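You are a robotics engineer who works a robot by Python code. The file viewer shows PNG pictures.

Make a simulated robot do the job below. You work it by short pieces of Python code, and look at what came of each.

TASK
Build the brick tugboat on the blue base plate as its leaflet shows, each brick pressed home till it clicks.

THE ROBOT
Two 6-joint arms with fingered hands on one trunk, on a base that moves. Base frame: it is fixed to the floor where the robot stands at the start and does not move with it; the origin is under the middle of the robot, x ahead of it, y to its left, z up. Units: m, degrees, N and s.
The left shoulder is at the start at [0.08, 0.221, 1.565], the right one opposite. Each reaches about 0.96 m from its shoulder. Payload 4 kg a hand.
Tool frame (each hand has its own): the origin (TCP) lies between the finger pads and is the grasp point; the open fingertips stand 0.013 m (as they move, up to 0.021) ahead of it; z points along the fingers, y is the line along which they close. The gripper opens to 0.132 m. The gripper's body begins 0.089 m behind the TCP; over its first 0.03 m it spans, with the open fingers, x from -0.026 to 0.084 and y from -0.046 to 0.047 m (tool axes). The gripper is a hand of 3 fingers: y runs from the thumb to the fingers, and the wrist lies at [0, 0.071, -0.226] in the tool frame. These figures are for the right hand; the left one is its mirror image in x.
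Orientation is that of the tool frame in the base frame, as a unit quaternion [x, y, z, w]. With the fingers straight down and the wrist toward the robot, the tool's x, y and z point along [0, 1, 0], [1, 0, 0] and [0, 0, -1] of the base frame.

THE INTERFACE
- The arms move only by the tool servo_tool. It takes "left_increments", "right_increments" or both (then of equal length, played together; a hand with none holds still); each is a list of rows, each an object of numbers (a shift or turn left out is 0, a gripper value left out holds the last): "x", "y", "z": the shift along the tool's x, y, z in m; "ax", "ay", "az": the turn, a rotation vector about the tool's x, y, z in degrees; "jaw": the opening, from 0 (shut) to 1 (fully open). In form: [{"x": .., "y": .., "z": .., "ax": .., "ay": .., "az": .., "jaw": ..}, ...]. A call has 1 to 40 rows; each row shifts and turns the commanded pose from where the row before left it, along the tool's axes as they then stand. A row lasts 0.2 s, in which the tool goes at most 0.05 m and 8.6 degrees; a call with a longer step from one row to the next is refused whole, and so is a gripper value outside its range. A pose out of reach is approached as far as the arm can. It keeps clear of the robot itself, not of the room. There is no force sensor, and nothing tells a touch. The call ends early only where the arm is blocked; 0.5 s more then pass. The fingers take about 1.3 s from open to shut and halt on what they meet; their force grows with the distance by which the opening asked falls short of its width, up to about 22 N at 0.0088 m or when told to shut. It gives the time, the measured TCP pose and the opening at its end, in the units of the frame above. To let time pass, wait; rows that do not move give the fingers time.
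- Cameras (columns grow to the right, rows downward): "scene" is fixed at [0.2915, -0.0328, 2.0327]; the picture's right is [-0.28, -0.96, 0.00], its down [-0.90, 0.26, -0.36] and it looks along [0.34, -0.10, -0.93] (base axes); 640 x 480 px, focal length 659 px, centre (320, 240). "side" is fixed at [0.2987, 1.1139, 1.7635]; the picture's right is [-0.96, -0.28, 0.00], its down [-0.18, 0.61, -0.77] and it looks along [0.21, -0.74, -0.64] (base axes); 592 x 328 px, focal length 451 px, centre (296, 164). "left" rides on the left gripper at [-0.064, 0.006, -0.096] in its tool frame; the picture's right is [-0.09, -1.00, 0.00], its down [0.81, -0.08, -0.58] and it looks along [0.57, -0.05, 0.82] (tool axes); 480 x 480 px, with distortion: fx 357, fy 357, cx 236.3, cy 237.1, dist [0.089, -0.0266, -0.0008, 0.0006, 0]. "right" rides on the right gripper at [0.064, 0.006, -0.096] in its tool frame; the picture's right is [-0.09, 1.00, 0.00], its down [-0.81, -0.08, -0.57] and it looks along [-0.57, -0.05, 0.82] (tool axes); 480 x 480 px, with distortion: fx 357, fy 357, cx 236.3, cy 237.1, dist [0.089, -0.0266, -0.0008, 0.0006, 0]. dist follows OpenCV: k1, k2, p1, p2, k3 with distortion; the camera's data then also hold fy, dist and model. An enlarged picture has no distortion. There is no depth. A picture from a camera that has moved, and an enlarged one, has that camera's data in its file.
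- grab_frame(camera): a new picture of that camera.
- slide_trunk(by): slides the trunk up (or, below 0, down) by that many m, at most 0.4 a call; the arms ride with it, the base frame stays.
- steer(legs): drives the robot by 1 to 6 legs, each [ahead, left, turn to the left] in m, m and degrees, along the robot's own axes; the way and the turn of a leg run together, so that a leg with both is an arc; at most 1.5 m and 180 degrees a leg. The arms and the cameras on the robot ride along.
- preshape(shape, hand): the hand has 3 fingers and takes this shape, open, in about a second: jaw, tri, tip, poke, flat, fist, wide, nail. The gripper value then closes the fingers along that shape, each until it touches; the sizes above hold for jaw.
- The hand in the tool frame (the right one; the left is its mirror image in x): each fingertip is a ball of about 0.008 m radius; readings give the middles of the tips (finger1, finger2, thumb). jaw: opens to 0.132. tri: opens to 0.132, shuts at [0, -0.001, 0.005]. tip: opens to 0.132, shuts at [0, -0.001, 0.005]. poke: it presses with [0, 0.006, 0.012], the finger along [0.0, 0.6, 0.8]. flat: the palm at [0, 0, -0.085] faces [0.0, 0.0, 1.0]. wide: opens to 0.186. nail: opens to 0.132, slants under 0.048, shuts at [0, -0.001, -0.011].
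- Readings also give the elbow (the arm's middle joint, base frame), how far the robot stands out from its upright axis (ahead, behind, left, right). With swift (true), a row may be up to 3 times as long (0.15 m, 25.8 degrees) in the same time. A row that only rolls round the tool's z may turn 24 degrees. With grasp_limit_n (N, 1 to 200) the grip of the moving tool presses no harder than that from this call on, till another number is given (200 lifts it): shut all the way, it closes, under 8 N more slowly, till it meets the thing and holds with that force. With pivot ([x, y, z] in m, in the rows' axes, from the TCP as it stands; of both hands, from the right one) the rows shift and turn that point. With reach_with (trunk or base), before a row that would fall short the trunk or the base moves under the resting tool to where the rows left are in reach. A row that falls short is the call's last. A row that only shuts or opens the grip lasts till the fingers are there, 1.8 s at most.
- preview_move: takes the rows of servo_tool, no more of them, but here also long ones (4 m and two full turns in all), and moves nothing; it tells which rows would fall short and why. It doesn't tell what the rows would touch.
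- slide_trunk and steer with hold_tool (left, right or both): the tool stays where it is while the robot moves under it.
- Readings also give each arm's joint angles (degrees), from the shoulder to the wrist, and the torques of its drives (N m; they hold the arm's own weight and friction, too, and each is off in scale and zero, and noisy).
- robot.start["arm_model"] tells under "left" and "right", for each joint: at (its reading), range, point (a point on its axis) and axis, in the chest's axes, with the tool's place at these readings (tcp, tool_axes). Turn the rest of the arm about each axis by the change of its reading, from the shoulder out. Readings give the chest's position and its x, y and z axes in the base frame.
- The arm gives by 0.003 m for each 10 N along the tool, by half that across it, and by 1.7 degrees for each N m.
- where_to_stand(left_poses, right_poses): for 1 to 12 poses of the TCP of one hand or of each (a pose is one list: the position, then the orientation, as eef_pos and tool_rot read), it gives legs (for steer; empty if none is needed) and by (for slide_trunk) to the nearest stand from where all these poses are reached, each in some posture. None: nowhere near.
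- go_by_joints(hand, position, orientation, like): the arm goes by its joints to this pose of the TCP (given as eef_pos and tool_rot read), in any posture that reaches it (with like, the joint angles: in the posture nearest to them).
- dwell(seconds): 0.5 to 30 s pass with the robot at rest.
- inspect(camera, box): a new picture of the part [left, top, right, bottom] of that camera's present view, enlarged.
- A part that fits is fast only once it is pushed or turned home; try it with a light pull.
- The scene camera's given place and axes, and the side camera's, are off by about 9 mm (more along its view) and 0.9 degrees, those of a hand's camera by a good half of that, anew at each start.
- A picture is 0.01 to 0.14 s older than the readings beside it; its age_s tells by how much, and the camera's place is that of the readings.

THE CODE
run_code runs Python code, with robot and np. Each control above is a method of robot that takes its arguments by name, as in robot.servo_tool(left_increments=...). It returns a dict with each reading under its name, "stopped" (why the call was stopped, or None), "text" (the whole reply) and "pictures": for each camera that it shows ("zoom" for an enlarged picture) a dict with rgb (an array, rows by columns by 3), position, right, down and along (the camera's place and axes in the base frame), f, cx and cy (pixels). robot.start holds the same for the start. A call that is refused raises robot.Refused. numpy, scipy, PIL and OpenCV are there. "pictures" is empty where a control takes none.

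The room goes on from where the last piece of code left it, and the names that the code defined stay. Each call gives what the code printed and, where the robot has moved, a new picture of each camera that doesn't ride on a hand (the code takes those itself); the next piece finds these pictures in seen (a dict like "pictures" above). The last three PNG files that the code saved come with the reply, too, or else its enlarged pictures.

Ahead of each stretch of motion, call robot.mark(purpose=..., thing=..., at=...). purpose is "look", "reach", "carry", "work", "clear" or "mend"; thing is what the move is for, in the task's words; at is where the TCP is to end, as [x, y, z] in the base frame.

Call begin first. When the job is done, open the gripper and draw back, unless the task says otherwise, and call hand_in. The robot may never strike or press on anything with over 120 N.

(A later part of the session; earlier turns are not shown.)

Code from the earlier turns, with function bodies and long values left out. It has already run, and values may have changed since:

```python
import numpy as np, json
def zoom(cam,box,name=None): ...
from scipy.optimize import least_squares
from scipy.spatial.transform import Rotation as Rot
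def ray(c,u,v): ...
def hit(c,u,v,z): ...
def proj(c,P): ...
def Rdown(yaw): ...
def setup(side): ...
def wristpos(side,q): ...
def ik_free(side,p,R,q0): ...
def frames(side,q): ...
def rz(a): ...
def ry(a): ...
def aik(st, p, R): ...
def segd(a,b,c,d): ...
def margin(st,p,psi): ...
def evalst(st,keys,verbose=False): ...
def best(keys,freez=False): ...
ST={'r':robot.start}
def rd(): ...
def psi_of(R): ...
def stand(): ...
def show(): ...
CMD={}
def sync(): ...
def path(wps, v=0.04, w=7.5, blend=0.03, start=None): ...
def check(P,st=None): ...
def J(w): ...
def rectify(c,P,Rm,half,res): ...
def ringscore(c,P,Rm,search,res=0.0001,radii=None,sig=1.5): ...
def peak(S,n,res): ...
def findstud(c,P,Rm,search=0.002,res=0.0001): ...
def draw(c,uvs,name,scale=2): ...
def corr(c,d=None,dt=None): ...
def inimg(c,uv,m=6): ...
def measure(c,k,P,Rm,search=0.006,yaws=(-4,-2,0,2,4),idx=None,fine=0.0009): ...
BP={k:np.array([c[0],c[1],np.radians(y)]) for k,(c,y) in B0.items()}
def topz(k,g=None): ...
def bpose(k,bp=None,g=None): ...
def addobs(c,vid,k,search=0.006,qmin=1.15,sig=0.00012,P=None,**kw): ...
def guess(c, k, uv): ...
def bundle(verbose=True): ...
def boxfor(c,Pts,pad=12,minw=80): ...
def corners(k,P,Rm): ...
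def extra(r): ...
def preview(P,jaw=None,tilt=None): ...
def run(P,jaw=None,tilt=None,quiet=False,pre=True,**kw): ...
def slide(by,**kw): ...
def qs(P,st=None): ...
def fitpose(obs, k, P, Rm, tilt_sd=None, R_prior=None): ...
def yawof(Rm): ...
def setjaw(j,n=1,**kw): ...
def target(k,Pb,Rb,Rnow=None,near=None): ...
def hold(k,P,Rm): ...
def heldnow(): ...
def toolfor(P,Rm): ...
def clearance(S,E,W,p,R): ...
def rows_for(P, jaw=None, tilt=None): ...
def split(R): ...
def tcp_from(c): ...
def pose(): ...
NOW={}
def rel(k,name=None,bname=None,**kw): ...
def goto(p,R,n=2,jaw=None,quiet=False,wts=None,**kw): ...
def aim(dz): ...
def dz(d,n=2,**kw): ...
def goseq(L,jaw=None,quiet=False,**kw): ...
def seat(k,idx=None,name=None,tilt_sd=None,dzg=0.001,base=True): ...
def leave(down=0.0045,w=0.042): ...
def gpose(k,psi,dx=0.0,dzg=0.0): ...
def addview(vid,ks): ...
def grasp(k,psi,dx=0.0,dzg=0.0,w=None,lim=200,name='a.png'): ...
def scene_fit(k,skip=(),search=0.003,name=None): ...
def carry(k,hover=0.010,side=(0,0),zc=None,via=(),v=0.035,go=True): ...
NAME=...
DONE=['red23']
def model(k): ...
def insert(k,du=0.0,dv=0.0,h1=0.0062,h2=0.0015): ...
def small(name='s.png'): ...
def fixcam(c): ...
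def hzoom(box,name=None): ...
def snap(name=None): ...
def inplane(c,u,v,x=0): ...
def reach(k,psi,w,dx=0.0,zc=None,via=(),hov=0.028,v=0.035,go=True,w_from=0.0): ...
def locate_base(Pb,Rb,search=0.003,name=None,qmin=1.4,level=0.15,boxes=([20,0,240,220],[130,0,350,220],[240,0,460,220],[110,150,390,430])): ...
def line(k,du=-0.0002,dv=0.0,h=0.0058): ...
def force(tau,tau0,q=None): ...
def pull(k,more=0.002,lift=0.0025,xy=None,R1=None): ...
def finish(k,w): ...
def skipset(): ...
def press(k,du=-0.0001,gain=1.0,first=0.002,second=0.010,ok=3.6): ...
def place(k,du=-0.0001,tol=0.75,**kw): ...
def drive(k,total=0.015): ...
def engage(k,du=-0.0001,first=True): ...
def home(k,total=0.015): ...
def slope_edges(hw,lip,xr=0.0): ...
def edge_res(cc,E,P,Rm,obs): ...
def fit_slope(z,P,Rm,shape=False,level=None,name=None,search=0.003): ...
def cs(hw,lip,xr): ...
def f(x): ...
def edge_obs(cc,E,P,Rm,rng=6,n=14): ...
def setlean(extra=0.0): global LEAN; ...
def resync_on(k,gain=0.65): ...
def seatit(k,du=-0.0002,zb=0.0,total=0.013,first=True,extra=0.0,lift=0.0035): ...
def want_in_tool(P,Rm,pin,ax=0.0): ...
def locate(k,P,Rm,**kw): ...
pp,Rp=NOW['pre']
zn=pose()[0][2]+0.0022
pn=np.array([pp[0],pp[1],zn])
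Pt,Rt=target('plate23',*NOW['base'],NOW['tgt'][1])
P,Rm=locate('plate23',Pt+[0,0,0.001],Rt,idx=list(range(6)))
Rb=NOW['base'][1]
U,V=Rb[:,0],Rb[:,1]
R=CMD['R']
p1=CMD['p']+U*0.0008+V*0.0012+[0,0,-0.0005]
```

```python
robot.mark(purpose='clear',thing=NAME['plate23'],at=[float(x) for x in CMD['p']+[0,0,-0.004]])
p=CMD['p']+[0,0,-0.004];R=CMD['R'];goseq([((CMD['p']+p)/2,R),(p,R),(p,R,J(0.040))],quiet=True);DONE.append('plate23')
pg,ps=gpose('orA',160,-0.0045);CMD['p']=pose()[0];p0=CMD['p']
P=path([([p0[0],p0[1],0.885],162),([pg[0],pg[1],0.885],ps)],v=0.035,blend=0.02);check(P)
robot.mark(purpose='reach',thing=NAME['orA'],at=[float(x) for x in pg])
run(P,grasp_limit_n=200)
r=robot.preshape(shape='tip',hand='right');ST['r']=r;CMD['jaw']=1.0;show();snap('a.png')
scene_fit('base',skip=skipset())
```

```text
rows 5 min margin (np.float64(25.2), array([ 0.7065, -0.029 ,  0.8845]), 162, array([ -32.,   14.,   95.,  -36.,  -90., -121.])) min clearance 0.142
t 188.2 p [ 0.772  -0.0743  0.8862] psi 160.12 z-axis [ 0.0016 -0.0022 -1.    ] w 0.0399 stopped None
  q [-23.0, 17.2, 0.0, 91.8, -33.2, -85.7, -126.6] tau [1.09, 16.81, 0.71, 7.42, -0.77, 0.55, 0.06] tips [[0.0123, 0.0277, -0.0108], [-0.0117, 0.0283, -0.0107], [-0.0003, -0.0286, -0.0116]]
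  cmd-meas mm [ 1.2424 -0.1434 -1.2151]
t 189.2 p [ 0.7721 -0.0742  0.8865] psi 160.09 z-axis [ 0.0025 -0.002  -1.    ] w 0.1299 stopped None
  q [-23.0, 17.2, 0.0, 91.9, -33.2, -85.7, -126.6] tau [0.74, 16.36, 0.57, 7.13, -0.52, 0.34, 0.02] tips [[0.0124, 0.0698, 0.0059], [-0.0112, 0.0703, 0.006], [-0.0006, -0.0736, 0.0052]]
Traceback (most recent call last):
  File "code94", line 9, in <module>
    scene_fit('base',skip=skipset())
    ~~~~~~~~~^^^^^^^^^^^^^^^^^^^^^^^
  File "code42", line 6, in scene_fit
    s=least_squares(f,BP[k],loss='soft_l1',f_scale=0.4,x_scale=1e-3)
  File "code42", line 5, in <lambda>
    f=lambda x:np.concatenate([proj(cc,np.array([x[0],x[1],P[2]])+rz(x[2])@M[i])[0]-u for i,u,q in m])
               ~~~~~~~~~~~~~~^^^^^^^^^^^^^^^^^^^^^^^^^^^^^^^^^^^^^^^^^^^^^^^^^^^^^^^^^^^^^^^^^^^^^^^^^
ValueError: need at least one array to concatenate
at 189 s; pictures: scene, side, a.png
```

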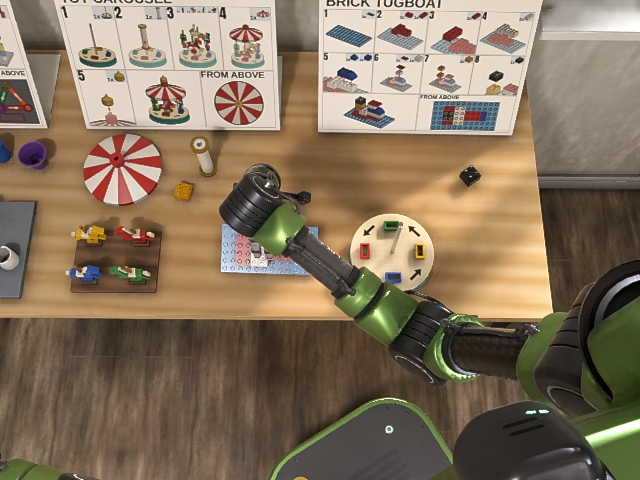

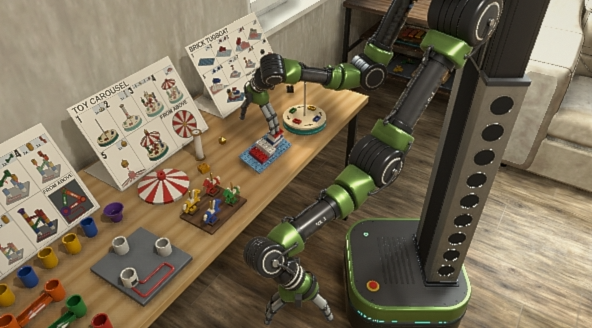

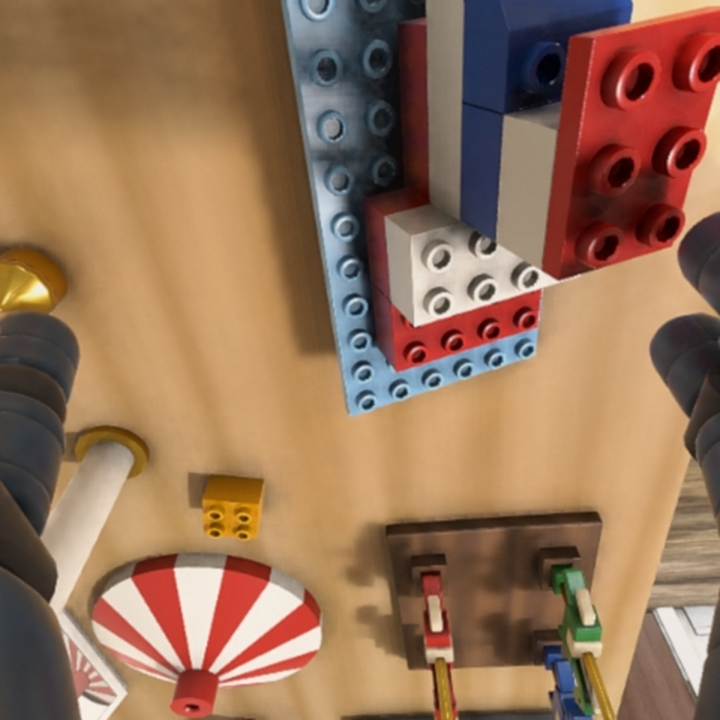

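```python
zoom('scene',[205,190,339,290],'a.png');zoom('side',[225,115,305,175],'b.png');hzoom([150,0,480,330],'c.png');print(rd()['text'])
```

```text
t: 189.2
left_eef_pos: [0.4609, 0.532, 0.7778]
left_tool_rot: [0.609, 0.793, -0.001, 0.0]
left_gripper_width: 0.1317
left_shape: jaw
left_fingertips: [[-0.0118, 0.0741, 0.0048], [0.0119, 0.0733, 0.0053], [0.0005, -0.0746, 0.0039]]
left_joint angles: [40.8, 32.8, 0.0, 49.5, -27.0, -112.2, -44.4]
left_joint torques: [1.53, 21.06, -0.81, 6.52, -0.07, -0.18, 0.02]
left_elbow: [0.3407, 0.2743, 1.0894]
right_eef_pos: [0.7721, -0.0749, 0.8858]
right_tool_rot: [-0.574, 0.819, -0.002, 0.0]
right_gripper_width: 0.1299
right_shape: tip
right_fingertips: [[0.0124, 0.0698, 0.0059], [-0.0112, 0.0703, 0.006], [-0.0006, -0.0736, 0.0052]]
right_joint angles: [-23.0, 17.2, 0.0, 91.9, -33.2, -85.7, -126.6]
right_joint torques: [0.74, 16.36, 0.57, 7.13, -0.52, 0.34, 0.02]
right_elbow: [0.4384, -0.2582, 1.036]
trunk travel left (down, up): [-0.634, 0.206]
robot x, y, heading: [0.1876, -0.1579, 14.9]
stands out: [0.661, 0.29, 0.649, 0.313]
chest position: [0.1899, -0.1533, 1.3847]
chest axes: [[0.9661, 0.2583, -0.0027], [-0.2583, 0.9661, -0.0014], [0.0022, 0.0021, 1.0]]
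at 189 s; pictures: a.png, b.png, c.png
```

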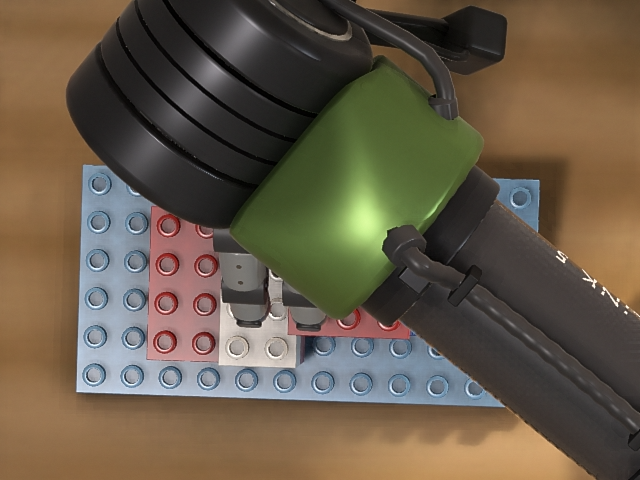

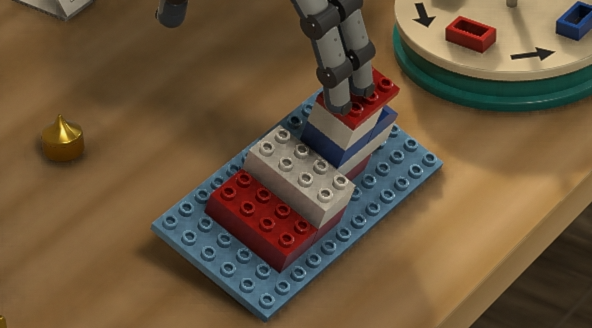

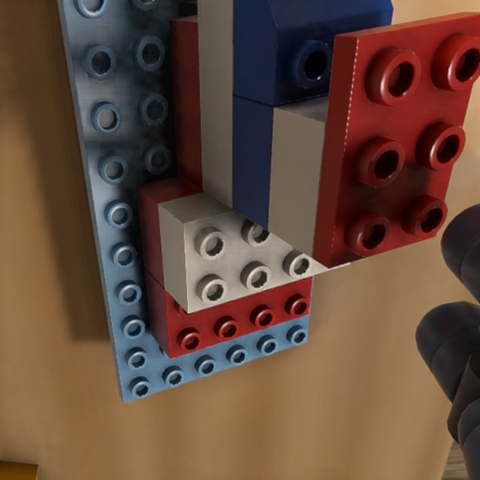

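```python
c=snap();cc=corr(c);M=model('asm')
def sidx(x,y): return int(np.argmin(np.hypot(M[:,0]-x*1e-3,M[:,1]-y*1e-3)))
clk=[((-88,40),(367,400)),((-88,-40),(525,349)),((-56,24),(415,353)),((-56,-24),(526,317)),((-24,24),(438,302)),((-8,24),(438,255)),((8,8),(598,246)),((8,-8),(661,226)),((40,8),(632,77)),((24,8),(616,169)),((40,40),(326,68))]
obs=[(cc,sidx(*a),np.array(b)/1.5) for a,b in clk]
R0=Rot.from_rotvec(Rb[:,0]*np.radians(20)).as_matrix()@Rb
def fit0(obs,P,Rm):
    f=lambda x:np.concatenate([proj(c_,P+x[:3]+Rot.from_rotvec(x[3:]).as_matrix()@Rm@M[i])[0]-uv for c_,i,uv in obs])
    s=least_squares(f,np.zeros(6),x_scale=1e-2,loss='soft_l1');print(s.fun.round(1));return P+s.x[:3],Rot.from_rotvec(s.x[3:]).as_matrix()@Rm
Pm,Rmm=fit0(obs,np.array([0.75,-0.07,0.785]),R0)
NOW['level']=60
Pm,Rmm=locate_base(Pm,Rmm,boxes=([170,0,390,220],[290,0,480,190],[200,120,400,320]),name='a.png');del NOW['level']
print('tilt about U,V deg',np.degrees(np.arcsin(Rmm[2,1])),np.degrees(np.arcsin(Rmm[2,0])))
print('bottom corners',np.array([Pm+Rmm@np.array([sx*0.096,sy*0.048,-0.0109]) for sx in(-1,1) for sy in(-1,1)]))
print('roof corners',np.array([Pm+Rmm@np.array([x,y,0.0832]) for x in(0,0.048) for y in(-0.016,0.016)]))
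p,R=pose();print('tips',p+np.array(rd()['right_fingertips'])@R.T)
print('orA in plate frame',Rmm.T@(bpose('orA')[0]-Pm))
for k in ('plate23','whiteA','redA'):
    Pt,Rt=target(k,Pm,Rmm);z=hzoom(boxfor(c,corners(k,Pt,Rt)));cz=corr(z)
    m=[x for x in measure(cz,k,Pt,Rt,0,fine=0.001) if x[2]>1.5]
    print(k,[np.round(Rt.T@(lambda o,d,X:o+d*((X-o)@Rt[:,2])/(d@Rt[:,2])-X)(*ray(cz,*uv),Pt+Rt@model(k)[i])*1e3,2)[:2].tolist() for i,uv,q in m])
```

```text
[-0.7  0.4  0.2 -0.2  0.5 -0.  -0.1  1.   0.5 -0.2  0.1 -0.   1.4 -1.4  0.3 -0.1 -0.3  1.3 -1.3  0.2 -0.4 -1.2]
  base studs 38 (on bricks 19) err (0.21, 1.21) P [ 0.7444 -0.0643  0.788 ] yaw -108.57 up [-0.3468  0.117   0.9306]
tilt about U,V deg 21.46675120151098 0.02515159646381066
bottom corners [[ 0.7365  0.0396  0.7602]
 [ 0.8212  0.0112  0.7954]
 [ 0.6753 -0.1424  0.7603]
 [ 0.76   -0.1708  0.7954]]
roof corners [[ 0.7015 -0.0499  0.8595]
 [ 0.7297 -0.0593  0.8713]
 [ 0.6862 -0.0954  0.8596]
 [ 0.7144 -0.1048  0.8713]]
tips [[ 0.7023 -0.0621  0.8805]
 [ 0.7099 -0.0398  0.8803]
 [ 0.8415 -0.0987  0.8816]]
orA in plate frame [ 0.0049  0.0263 -0.0163]
plate23 [[-0.0, 0.06], [0.01, 0.0], [0.02, 0.06], [0.04, -0.02], [0.04, -0.04]]
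whiteA [[0.01, 0.11], [0.03, 0.3], [0.0, 0.09], [-0.0, 0.17], [-0.03, 0.1]]
redA [[0.01, 0.05], [-0.02, 0.05], [-0.03, 0.05], [-0.07, 0.06]]
at 189 s; pictures: a.png
```

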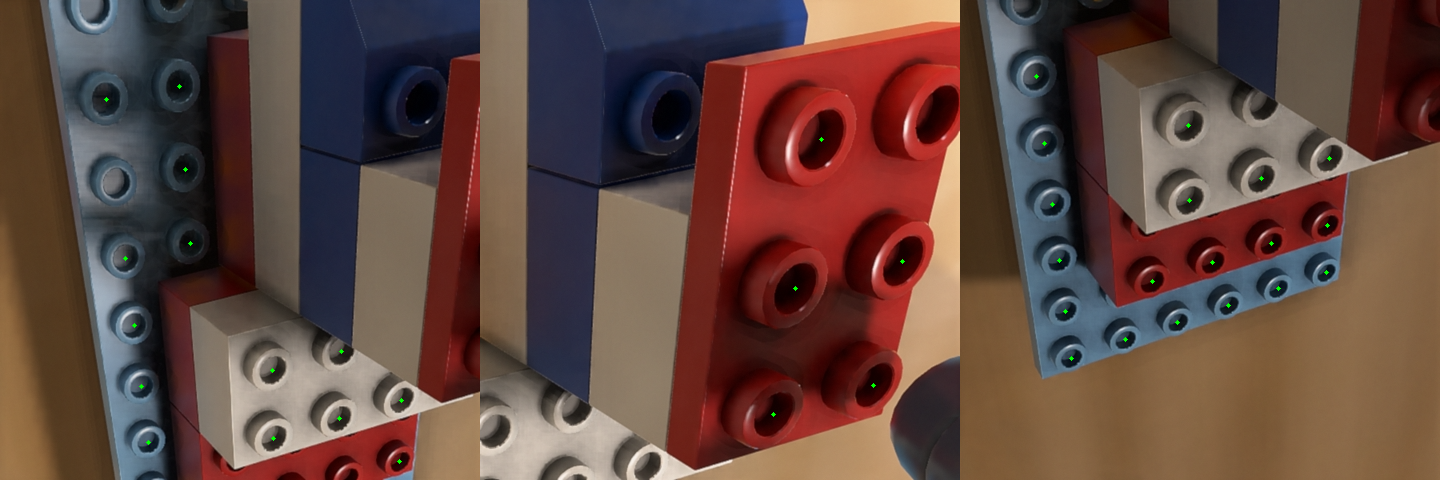

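```python
def toolR(Rm): return np.array([Rm[:,0],-Rm[:,1],-Rm[:,2]]).T
Rg=toolR(Rmm);G=Pm+Rmm@np.array([0.0155,0,0.0675]);Gp=G+Rmm[:,2]*0.036
p,R=pose();CMD['p']=p.copy();CMD['R']=R.copy()
rv=Rot.from_matrix(R.T@Rg).as_rotvec();L=[]
for f in (0.08,0.25,0.45,0.65,0.85,1.0):
    pn=p+(Gp-p)*f+[0,0,0.012*np.sin(np.pi*min(1,f*1.0)**0.6)];Rn=R@Rot.from_rotvec(rv*f).as_matrix();w=0.13+(0.05-0.13)*np.clip((f-0.15)/0.85,0,1)
    L.append((pn,Rn,J(w)))
    tips=pn+np.array([[0.012,w/2+0.008,0.005],[-0.012,w/2+0.008,0.005],[0,-w/2-0.009,0.004]])@Rn.T;tm=(tips-Pm)@Rmm
    d=np.linalg.norm(np.maximum(0,np.maximum([0,-0.016,0]-tm,tm-[0.048,0.016,0.0832])),axis=1)
    s=aik(stand(),pn,Rn);print(round(f,2),pn,'tip to roof mm',(d*1e3).round(0),s[0].round(0),round(clearance(*s[1:],pn,Rn),3))
s=aik(stand(),G,Rg);print(G,s[0].round(0),clearance(*s[1:],G,Rg))
```

```text
0.08 [ 0.7666 -0.0736  0.894 ] tip to roof mm [ 27.  29. 114.] [ -24.   17.   93.  -35.  -86. -126.] 0.149
0.25 [ 0.755  -0.0724  0.8977] tip to roof mm [ 28.  30. 101.] [ -26.   14.   96.  -39.  -85. -125.] 0.156
0.45 [ 0.7413 -0.0709  0.8967] tip to roof mm [26. 26. 81.] [ -29.   11.   99.  -44.  -84. -122.] 0.154
0.65 [ 0.7276 -0.0695  0.893 ] tip to roof mm [23. 23. 59.] [ -33.    9.  100.  -48.  -83. -119.] 0.154
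0.85 [ 0.7139 -0.068   0.8881] tip to roof mm [22. 22. 38.] [ -36.    6.  101.  -54.  -82. -115.] 0.155
1.0 [ 0.7036 -0.0669  0.8843] tip to roof mm [23. 23. 24.] [ -38.    4.  101.  -58.  -82. -112.] 0.158
[ 0.7161 -0.0711  0.8508] [ -37.    4.   95.  -58.  -78. -108.] 0.14930418971454043
at 189 s; pictures: none, as the robot has not moved
```

```python
robot.mark(purpose='mend',thing='tugboat on its blue base plate',at=[float(x) for x in G])
goseq(L);snap('a.png')
NOW['level']=60;Pm,Rmm=locate_base(Pm,Rmm);del NOW['level']
p,R=pose();print('roof centre in tool',R.T@(Pm+Rmm@np.array([0.016,0,0.0832])-p)*1e3,np.degrees(Rot.from_matrix(R.T@toolR(Rmm)).as_rotvec()))
```

```text
t 191.0 p [ 0.7031 -0.0658  0.8828] psi 161.12 z-axis [ 0.3482 -0.1188 -0.9299] w 0.0561 stopped None
  q [-39.0, 4.4, 0.0, 101.2, -57.8, -82.9, -111.8] tau [0.23, 11.03, 0.6, 7.14, -0.84, 0.4, 0.08] tips [[0.0111, 0.0361, 0.0051], [-0.0119, 0.0372, 0.0051], [0.0002, -0.037, 0.0042]]
  cmd-meas mm [ 0.5593 -1.0938  1.4952]
  base studs 47 (on bricks 19) err (0.16, 1.15) P [ 0.7438 -0.0631  0.7877] yaw -108.52 up [-0.3479  0.1162  0.9303]
roof centre in tool [ 0.4449 -0.2727 19.1351] [-0.0706 -0.1362 -0.3326]
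at 191 s; pictures: scene, side, a.png
```

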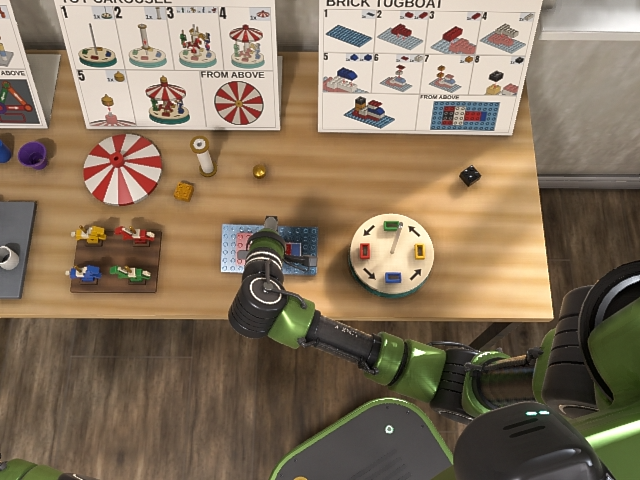

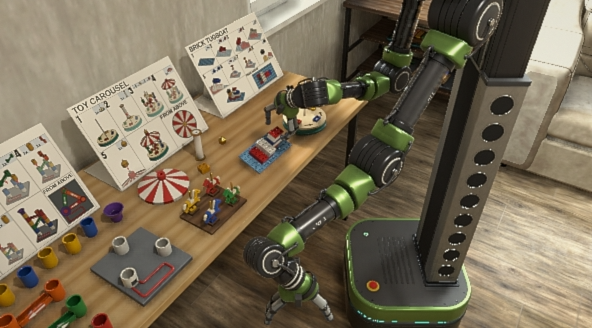

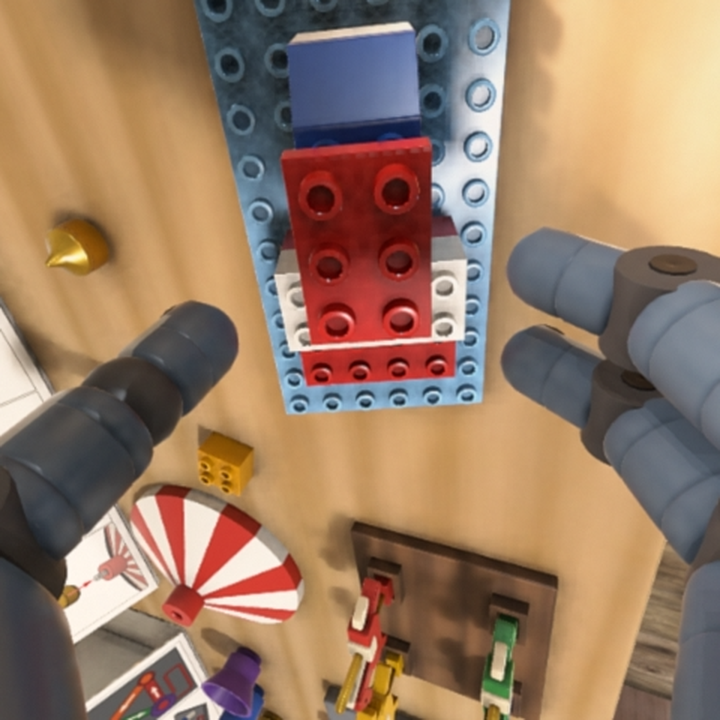

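```python
robot.mark(purpose='mend',thing='tugboat on its blue base plate',at=[0.695,-0.015,0.838])
R=CMD['R'];p0=CMD['p'].copy();d=R@np.array([0,0,0.0345])
goseq([(p0+d*0.25,R,J(0.046)),(p0+d*0.6,R,J(0.044)),(p0+d*0.88,R,J(0.044)),(p0+d,R,J(0.044)),(p0+d,R,0.0)],grasp_limit_n=16)
NOW['level']=60;Pm,Rmm=locate_base(Pm,Rmm);del NOW['level']
p,R=pose();inP=R.T@(Pm-p);inR=R.T@Rmm;print(inP*1e3);snap('a.png')
# lift while levelling about the line above the orange brick, then go back
Pend=np.array([0.700,0.0,0.7700]);Rend=rz(np.radians(-107.3));piv=np.array([0,0.012,-0.0109]);rv=Rot.from_matrix(Rend@Rmm.T).as_rotvec()
X0=Pm+Rmm@piv;off=CMD['p']-p;Q=CMD['R']@R.T;L=[]
for fr,fl,ft in [(0.0,0.3,0),(0.18,0.7,0.02),(0.45,1,0.12),(0.72,1,0.35),(0.92,1,0.62),(1,0.9,0.86),(1,0.3,0.98),(1,-0.55,1)]:
    Rn=Rot.from_rotvec(rv*fr).as_matrix()@Rmm;Xe=Pend+Rend@piv;X=X0+(np.r_[Xe[:2],X0[2]]-X0)*ft+[0,0,0.016*fl];Pn=X-Rn@piv
    Rt=Rn@inR.T;pt=Pn-Rt@inP;L.append((pt+off,Q@Rt))
    o=Rn.T@(bpose('orA')[0]-Pn);print(Pn,'lowest',round(min((Pn+Rn@np.array([0,s*0.048,-0.0109]))[2] for s in(-1,1)),4),'orA in plate frame',(o*1e3).round(0))
```

```text
t 193.7 p [ 0.7149 -0.0708  0.8508] psi 161.17 z-axis [ 0.3435 -0.1176 -0.9318] w 0.0295 stopped None
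  q [-37.3, 4.4, 0.0, 95.8, -57.9, -78.8, -108.2] tau [1.08, 12.16, 0.75, 7.99, -0.94, 0.22, -0.01] tips [[0.0121, 0.022, 0.0044], [-0.0123, 0.0224, 0.0045], [0.0, -0.0214, 0.0025]]
  cmd-meas mm [ 0.712  -0.1643  1.3443]
  base studs 33 (on bricks 10) err (0.18, 1.14) P [ 0.7432 -0.0643  0.7875] yaw -108.75 up [-0.348   0.119   0.9299]
[-15.339   -0.0298  67.987 ]
[ 0.7432 -0.0643  0.7923] lowest 0.7645 orA in plate frame [  4.  26. -21.]
[ 0.7427 -0.0632  0.7997] lowest 0.7747 orA in plate frame [  6.  26. -26.]
[ 0.7387 -0.0569  0.806 ] lowest 0.7854 orA in plate frame [ 10.  32. -31.]
[ 0.729  -0.0422  0.8074] lowest 0.7915 orA in plate frame [ 22.  49. -30.]
[ 0.7172 -0.0248  0.8083] lowest 0.796 orA in plate frame [ 35.  67. -28.]
[ 0.7065 -0.0092  0.8071] lowest 0.7962 orA in plate frame [ 47.  83. -25.]
[ 0.7009 -0.0013  0.7975] lowest 0.7866 orA in plate frame [ 53.  91. -15.]
[0.7    0.     0.7839] lowest 0.773 orA in plate frame [54. 92. -2.]
at 194 s; pictures: scene, side, a.png
```

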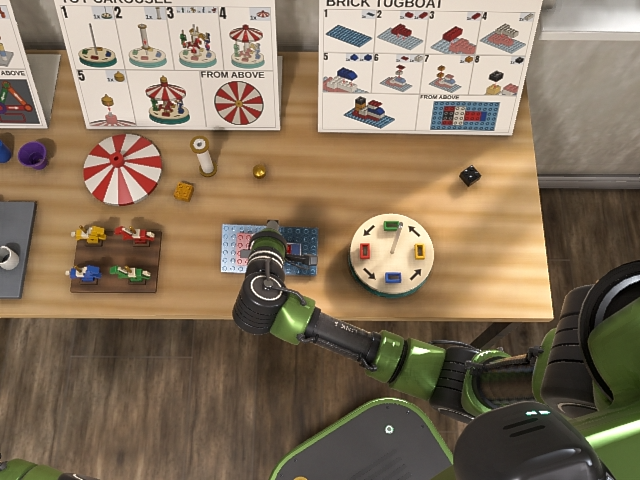

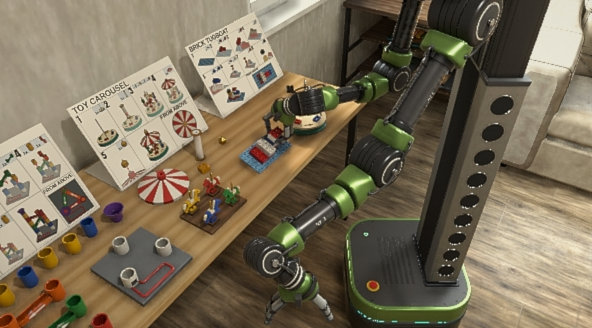

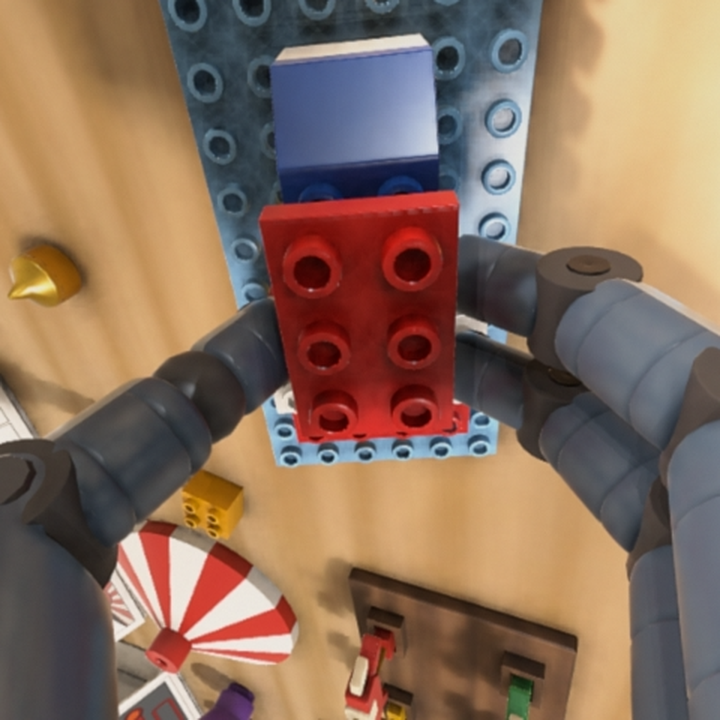

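```python
goseq(L)
p,R=pose();NOW['level']=60;Pm,Rmm=locate_base(p+R@inP,R@inR);del NOW['level'];snap('a.png')
```

```text
t 195.8 p [ 0.6968 -0.0174  0.8514] psi 162.68 z-axis [-0.0021  0.0037 -1.    ] w 0.0292 stopped None
  q [-34.1, 13.5, 0.0, 91.4, -36.0, -86.9, -117.4] tau [0.11, 15.46, 0.52, 7.27, -0.63, 0.43, 0.17] tips [[0.0121, 0.022, 0.0044], [-0.0123, 0.0224, 0.0045], [0.0, -0.0214, 0.0025]]
  cmd-meas mm [-0.391   2.5341  1.8459]
  base studs 40 (on bricks 10) err (0.12, 0.95) P [ 0.7015 -0.0037  0.7829] yaw -107.18 up [-0.0058  0.0149  0.9999]
at 196 s; pictures: scene, side, a.png
```

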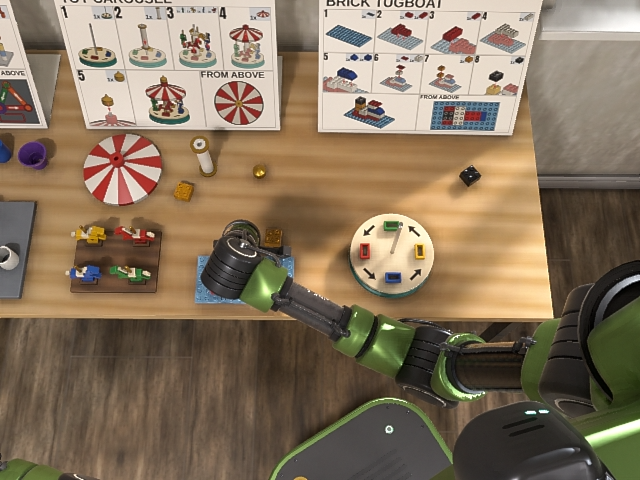

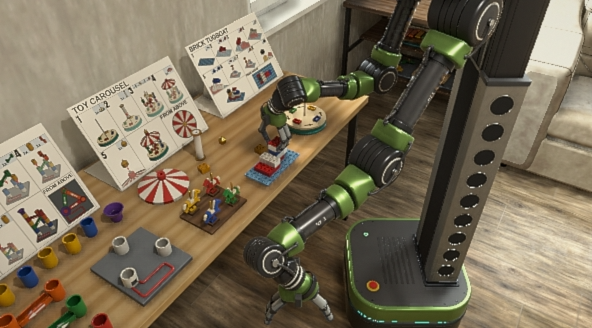

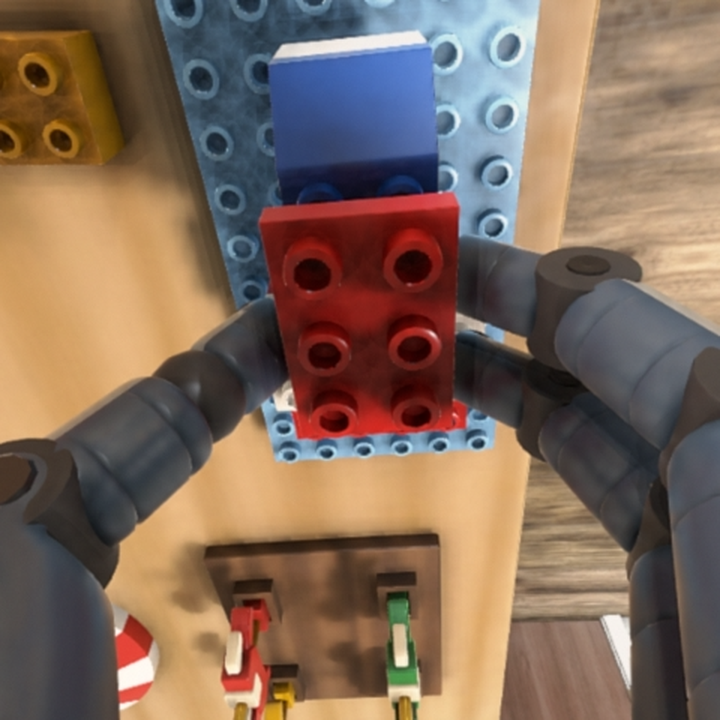

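```python
robot.mark(purpose='mend',thing='tugboat on its blue base plate',at=[0.696,-0.016,0.838])
R=CMD['R'];p0=CMD['p'].copy();d=np.array([-0.001,0.0015,-0.0138])
goseq([(p0+d*0.45,R),(p0+d*0.8,R),(p0+d,R),(p0+d,R,J(0.048))],grasp_limit_n=200)
robot.mark(purpose='clear',thing='tugboat on its blue base plate',at=[0.696,-0.016,0.885])
goto(CMD['p']+[0,0,0.046],R,wts=[1,2,1.5])
Pb,Rb=locate_base(np.array([0.7005,-0.002,0.77]),rz(np.radians(-107.2)),search=0.005);NOW['base']=(Pb,Rb);BP['base']=np.array([Pb[0],Pb[1],np.radians(yawof(Rb))]);snap('a.png')
P,Rm=locate('orA',*bpose('orA'),search=0.008,tilt_sd=0.1,R_prior=np.eye(3),yaws=(-8,-6,-4,-2,0,2,4,6,8),name='b.png');print(P,yawof(Rm),bpose('orA')[0])
```

```text
t 197.6 p [ 0.6961 -0.0146  0.8397] psi 162.68 z-axis [ 0.0003  0.005  -1.    ] w 0.0486 stopped None
  q [-34.3, 13.5, 0.0, 89.2, -36.1, -85.2, -115.8] tau [0.51, 14.41, 0.45, 7.33, -0.62, 0.24, 0.06] tips [[0.0123, 0.0325, 0.0057], [-0.0119, 0.0323, 0.0049], [-0.0002, -0.0327, 0.0042]]
  cmd-meas mm [-0.6311  1.2066 -0.2951]
t 198.6 p [ 0.696  -0.0146  0.8837] psi 162.66 z-axis [-0.0002  0.0047 -1.    ] w 0.0487 stopped None
  q [-34.2, 14.7, 0.0, 95.2, -36.0, -90.9, -120.1] tau [0.38, 15.59, 0.66, 7.32, -0.66, 0.17, 0.01] tips [[0.0123, 0.0325, 0.0057], [-0.0119, 0.0323, 0.0049], [-0.0002, -0.0327, 0.0042]]
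  cmd-meas mm [-0.605   1.243   1.7344]
  base studs 63 (on bricks 28) err (0.15, 0.73) P [0.6998 0.     0.7704] yaw -107.24 up [0.0002 0.0011 1.    ]
  orA studs 4 err px (0.09, 0.16) q 1.5
[ 0.7726 -0.0799  0.7826] -110.1063730005651 [ 0.7717 -0.0787  0.7824]
at 199 s; pictures: scene, side, a.png, b.png
```

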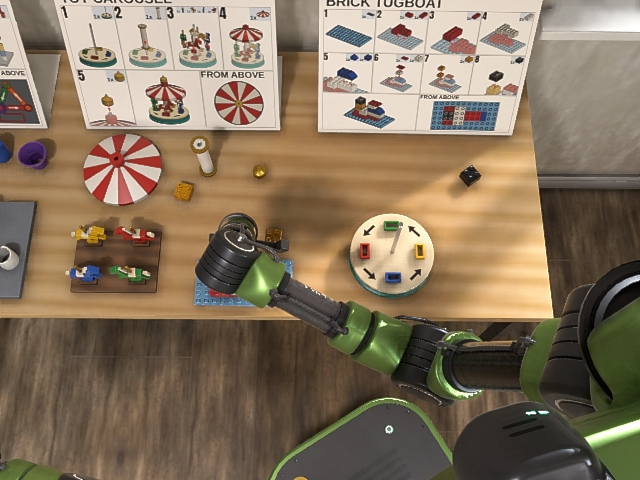

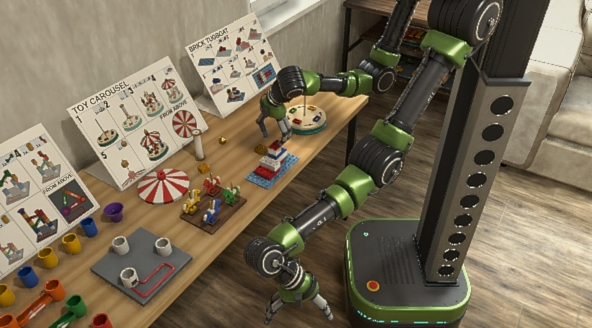

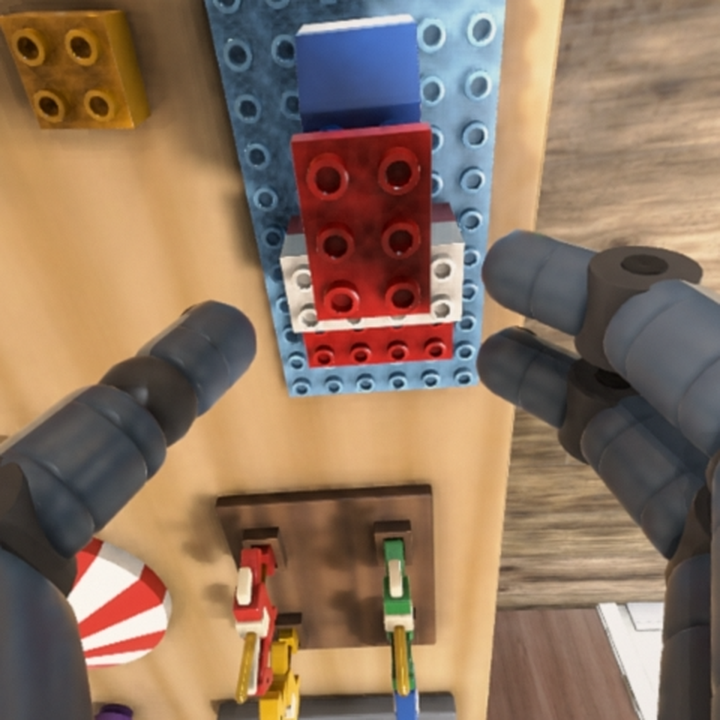

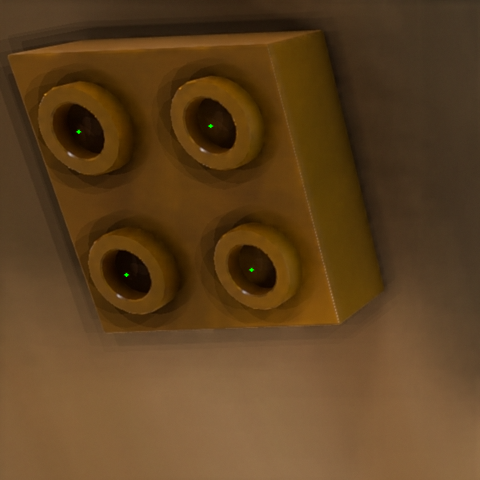

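```python
BP['orA']=np.array([P[0]-0.0005,P[1]+0.0005,np.radians(yawof(Rm))])
c=corr(snap())
print('shut: DIP',inplane(c,320,182,0.0225),'PIP',inplane(c,437.5,245,0.0235),'thumb PIP',inplane(c,62,305,0.012),'thumb DIP',inplane(c,197,257,0))
print('28mm: DIP',inplane(c,388,177,0.0225),' 49mm: DIP',inplane(c,644/1.5,265/1.5,0.0225),'thumb DIP',inplane(c,150/1.5,398/1.5,0),'thumb PIP at 28',inplane(c,5,316,0.012))
zc=zoom('scene',[160,120,240,215],'a.png');zcc=corr(zc)
zd=zoom('side',[185,120,225,180],'b.png')
```

```text
shut: DIP [ 0.0225  0.019  -0.0152] PIP [ 0.0235  0.0333 -0.0429] thumb PIP [ 0.012  -0.0373 -0.0407] thumb DIP [ 0.     -0.0143 -0.0125]
28mm: DIP [ 0.0225  0.0344 -0.0154]  49mm: DIP [ 0.0225  0.0428 -0.0169] thumb DIP [ 0.     -0.0421 -0.0136] thumb PIP at 28 [ 0.012  -0.0477 -0.0427]
at 199 s; pictures: a.png, b.png
```

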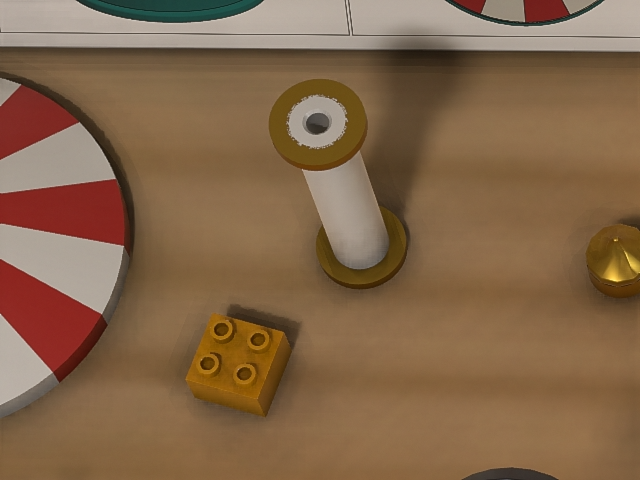

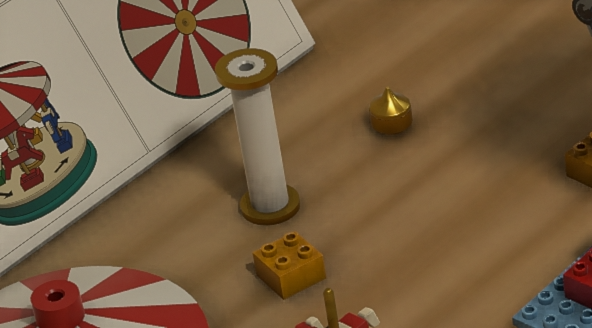

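```python
cb=hit(zcc,361.5,246,0.763);ob=hit(zcc,231.5,351.5,topz('orB'));d=(cb-zcc['position'])@zcc['along']/zcc['f']
from scipy.optimize import minimize_scalar
zt=minimize_scalar(lambda z:np.linalg.norm(hit(zcc,317,122,z)[:2]-cb[:2]),bounds=(0.8,0.95),method='bounded').x
print('column',cb,'top z',zt,'flange r',45*d,'shaft r',30*d,'orB',ob,'in tool',Rdown(147.1).T@(cb-ob))
pg,ps=gpose('orA',160,-0.0045);CMD['p']=pose()[0];p0=CMD['p']
P=path([([pg[0]+0.002,pg[1],0.878],ps),(pg+[0,0,0.026],ps)],v=0.035,blend=0.02);check(P)
robot.mark(purpose='reach',thing=NAME['orA'],at=[float(x) for x in pg])
run(P,jaw=J(0.043));snap('a.png')
resync_on('orA');pg,ps=gpose('orA',160,-0.0045,0.0)
run(path([(pg,ps)],v=0.015),quiet=True)
P,Rm=locate('orA',*bpose('orA'));hold('orA',P,Rm);show()
```

```text
column [0.966  0.0128 0.763 ] top z 0.8722136052543135 flange r 0.018958221426996755 shaft r 0.012638814284664504 orB [0.9242 0.074  0.7824] in tool [ 0.0286 -0.0684  0.0194]
rows 6 min margin (np.float64(25.9), array([ 0.7084, -0.024 ,  0.8828]), 162, array([ -32.,   15.,   94.,  -36.,  -89., -121.])) min clearance 0.137
t 200.4 p [ 0.7753 -0.0748  0.8084] psi 159.69 z-axis [ 0.0015 -0.0017 -1.    ] w 0.0434 stopped None
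  q [-22.8, 16.2, 0.0, 80.4, -34.4, -75.4, -119.3] tau [0.37, 15.45, 0.83, 7.99, -0.61, 0.34, -0.04] tips [[0.0124, 0.0304, 0.0044], [-0.0118, 0.029, 0.0047], [0.0004, -0.0301, 0.0042]]
  cmd-meas mm [-1.7132 -0.4038 -0.0597]
  orA studs 4 err px (0.11, 0.24) q 1.52
  true-cmd mm [-0.068   0.2687 -0.1601] yaw diff -0.07
  orA studs 4 err px (0.08, 0.14) q 1.56
  in tool mm [ 5.513  -0.8493 -0.6348] up in tool [ 0.0004  0.0004 -1.    ] x axis in tool [ 1.     -0.0009  0.0004]
t 201.7 p [ 0.7743 -0.074   0.782 ] psi 159.79 z-axis [ 0.0001  0.0006 -1.    ] w 0.0434 stopped None
  q [-23.0, 16.4, 0.0, 75.7, -35.2, -71.8, -116.5] tau [0.69, 16.17, -0.01, 7.16, -0.68, 0.35, 0.08] tips [[0.0124, 0.0304, 0.0044], [-0.0118, 0.029, 0.0047], [0.0004, -0.0301, 0.0042]]
at 202 s; pictures: scene, side, a.png
```

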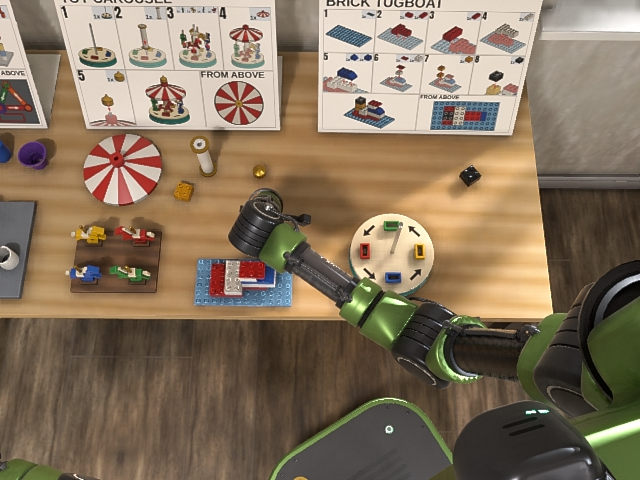

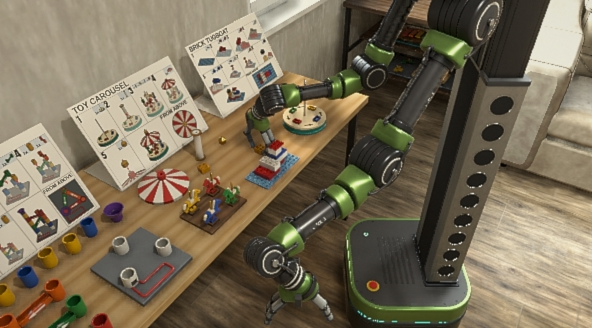

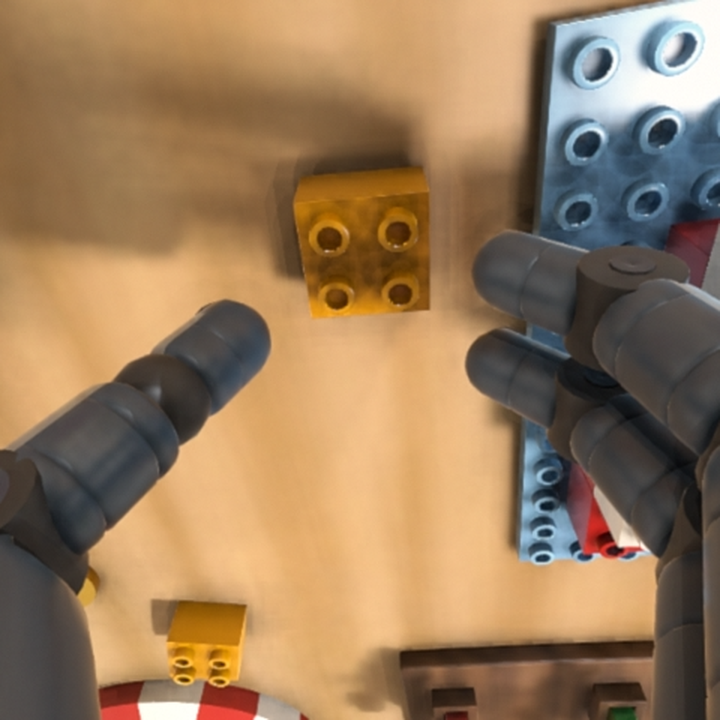

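```python
R=CMD['R'];p1=CMD['p']+R@np.array([0.0012,-0.0005,0])
goseq([(p1,R),(p1,R),(p1,R,0.0)],grasp_limit_n=200)
P,Rm=locate('orA',*bpose('orA'));hold('orA',P,Rm);snap('b.png');
```

```text
t 203.8 p [ 0.7739 -0.0754  0.7824] psi 159.68 z-axis [ 0.0022  0.0001 -1.    ] w 0.0285 stopped None
  q [-22.8, 16.2, 0.0, 76.0, -35.1, -71.8, -116.7] tau [0.58, 15.79, 0.19, 6.99, -0.6, 0.26, 0.05] tips [[0.0127, 0.0212, 0.0044], [-0.0115, 0.0208, 0.0052], [0.0, -0.0222, 0.0031]]
  cmd-meas mm [-0.2345 -1.0777  0.0116]
  orA studs 4 err px (0.14, 0.28) q 1.51
  in tool mm [ 3.816  -0.3442 -1.1274] up in tool [-0.0029  0.0319 -0.9995] x axis in tool [ 0.9999  0.0106 -0.0025]
at 204 s; pictures: scene, side, b.png
```

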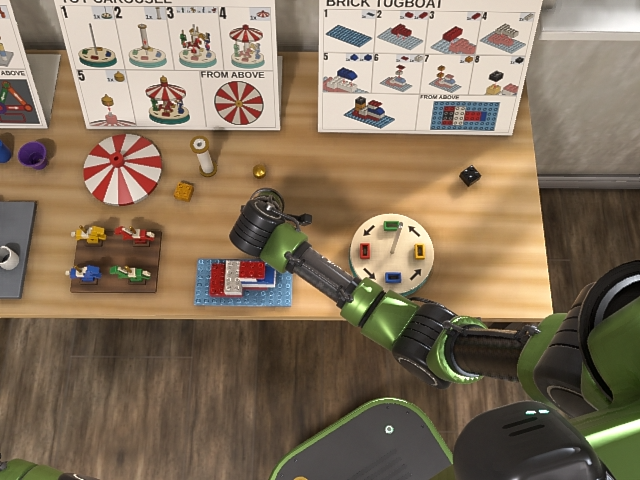

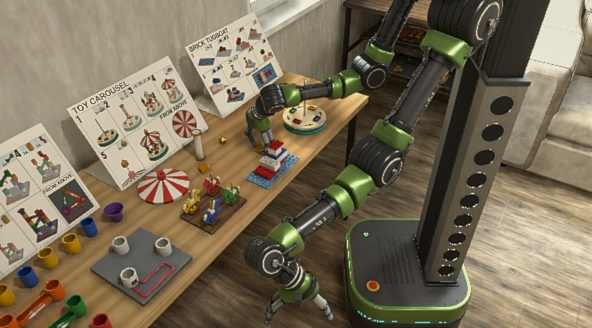

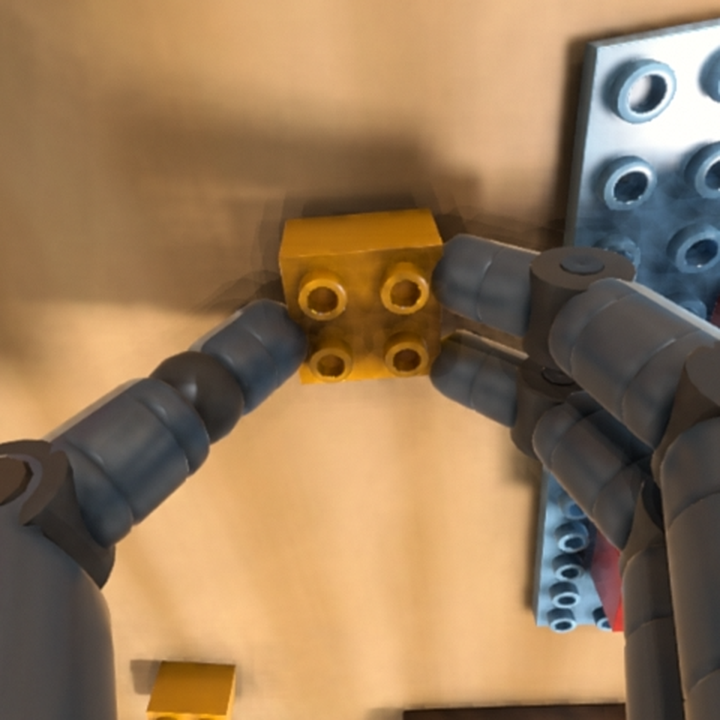

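```python
def onplate(x,v,z):
    Pb,Rb=bpose('base');P=Pb+Rb@np.array([x,v,0]);return [P[0],P[1],z]
carry('orA',hover=0.009,side=(-0.003,0),zc=0.845,via=[(onplate(-0.045,0.085,0.845),162)],v=0.035);
```

```text
rows 9 min margin (np.float64(33.7), array([0.7355, 0.0437, 0.845 ]), 163, array([ -35.,   25.,   72.,  -37.,  -81., -113.])) min clearance 0.090
t 206.1 p [0.7142 0.0521 0.8161] psi 163.08 z-axis [-0.0299  0.0117 -0.9995] w 0.0285 stopped None
  q [-36.7, 23.9, 0.0, 70.7, -35.7, -80.5, -109.7] tau [0.5, 17.93, 0.37, 7.39, -0.59, 0.26, 0.2] tips [[0.0127, 0.0212, 0.0044], [-0.0115, 0.0208, 0.0052], [0.0, -0.0222, 0.0031]]
  cmd-meas mm [ 1.5209  0.3811 -0.2429]
  base studs 14 (on bricks 9) err (0.33, 1.31) P [0.7005 0.0015 0.7697] yaw -107.28 up [-0.0016  0.004   1.    ]
  orA studs 4 err px (0.13, 0.26) q 1.54
  in tool mm [ 3.763  -0.3618 -1.1044] up in tool [-0.0014  0.0326 -0.9995] x axis in tool [ 1.      0.0096 -0.0011]
  >> offset U,V,up mm [-0.46 -1.42  9.25] turn deg [-0.13  0.25 -0.2 ]
at 206 s; pictures: scene, side, a.png
```

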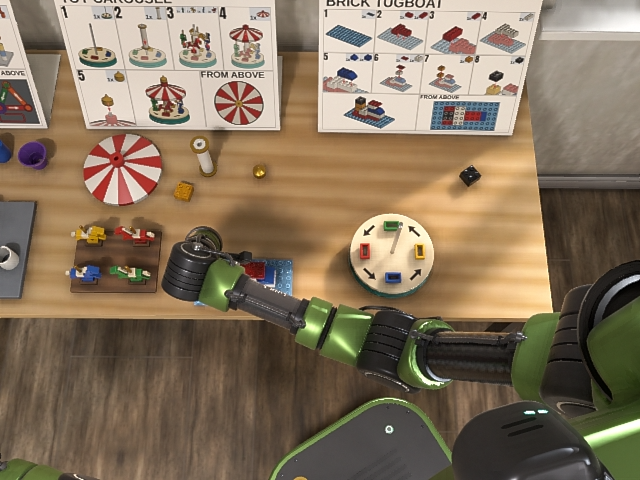

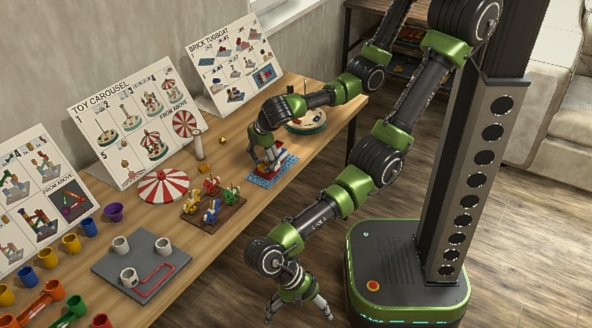

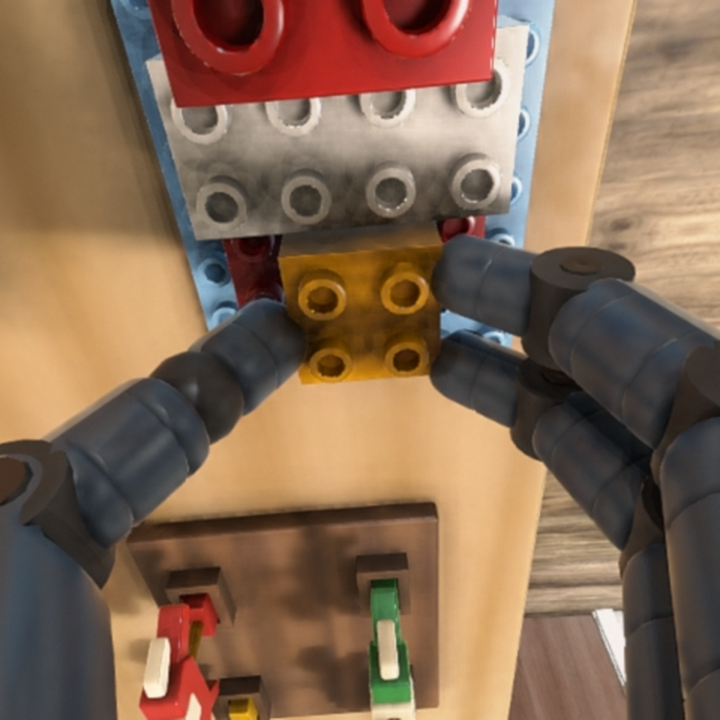

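```python
_lb=locate_base
BOX=[[70,20,230,180],[160,20,320,180],[240,20,400,180],[110,130,230,250],[270,120,390,240]]
def locate_base(Pb,Rb,**kw):
    kw.setdefault('boxes',BOX);return _lb(Pb,Rb,**kw)
rel('orA',bname='b.png');
```

```text
base studs 6 (on bricks 4) err (0.06, 0.47) P [0.7002 0.0016 0.7702] yaw -107.51 up [0.0028 0.0058 1.    ]
  orA studs 4 err px (0.13, 0.26) q 1.54
  in tool mm [ 3.7635 -0.3615 -1.1052] up in tool [-0.0015  0.0324 -0.9995] x axis in tool [ 1.      0.0095 -0.0012]
  >> offset U,V,up mm [-0.27 -1.51  8.87] turn deg [0.08 0.43 0.05]
at 206 s; pictures: none, as the robot has not moved
```

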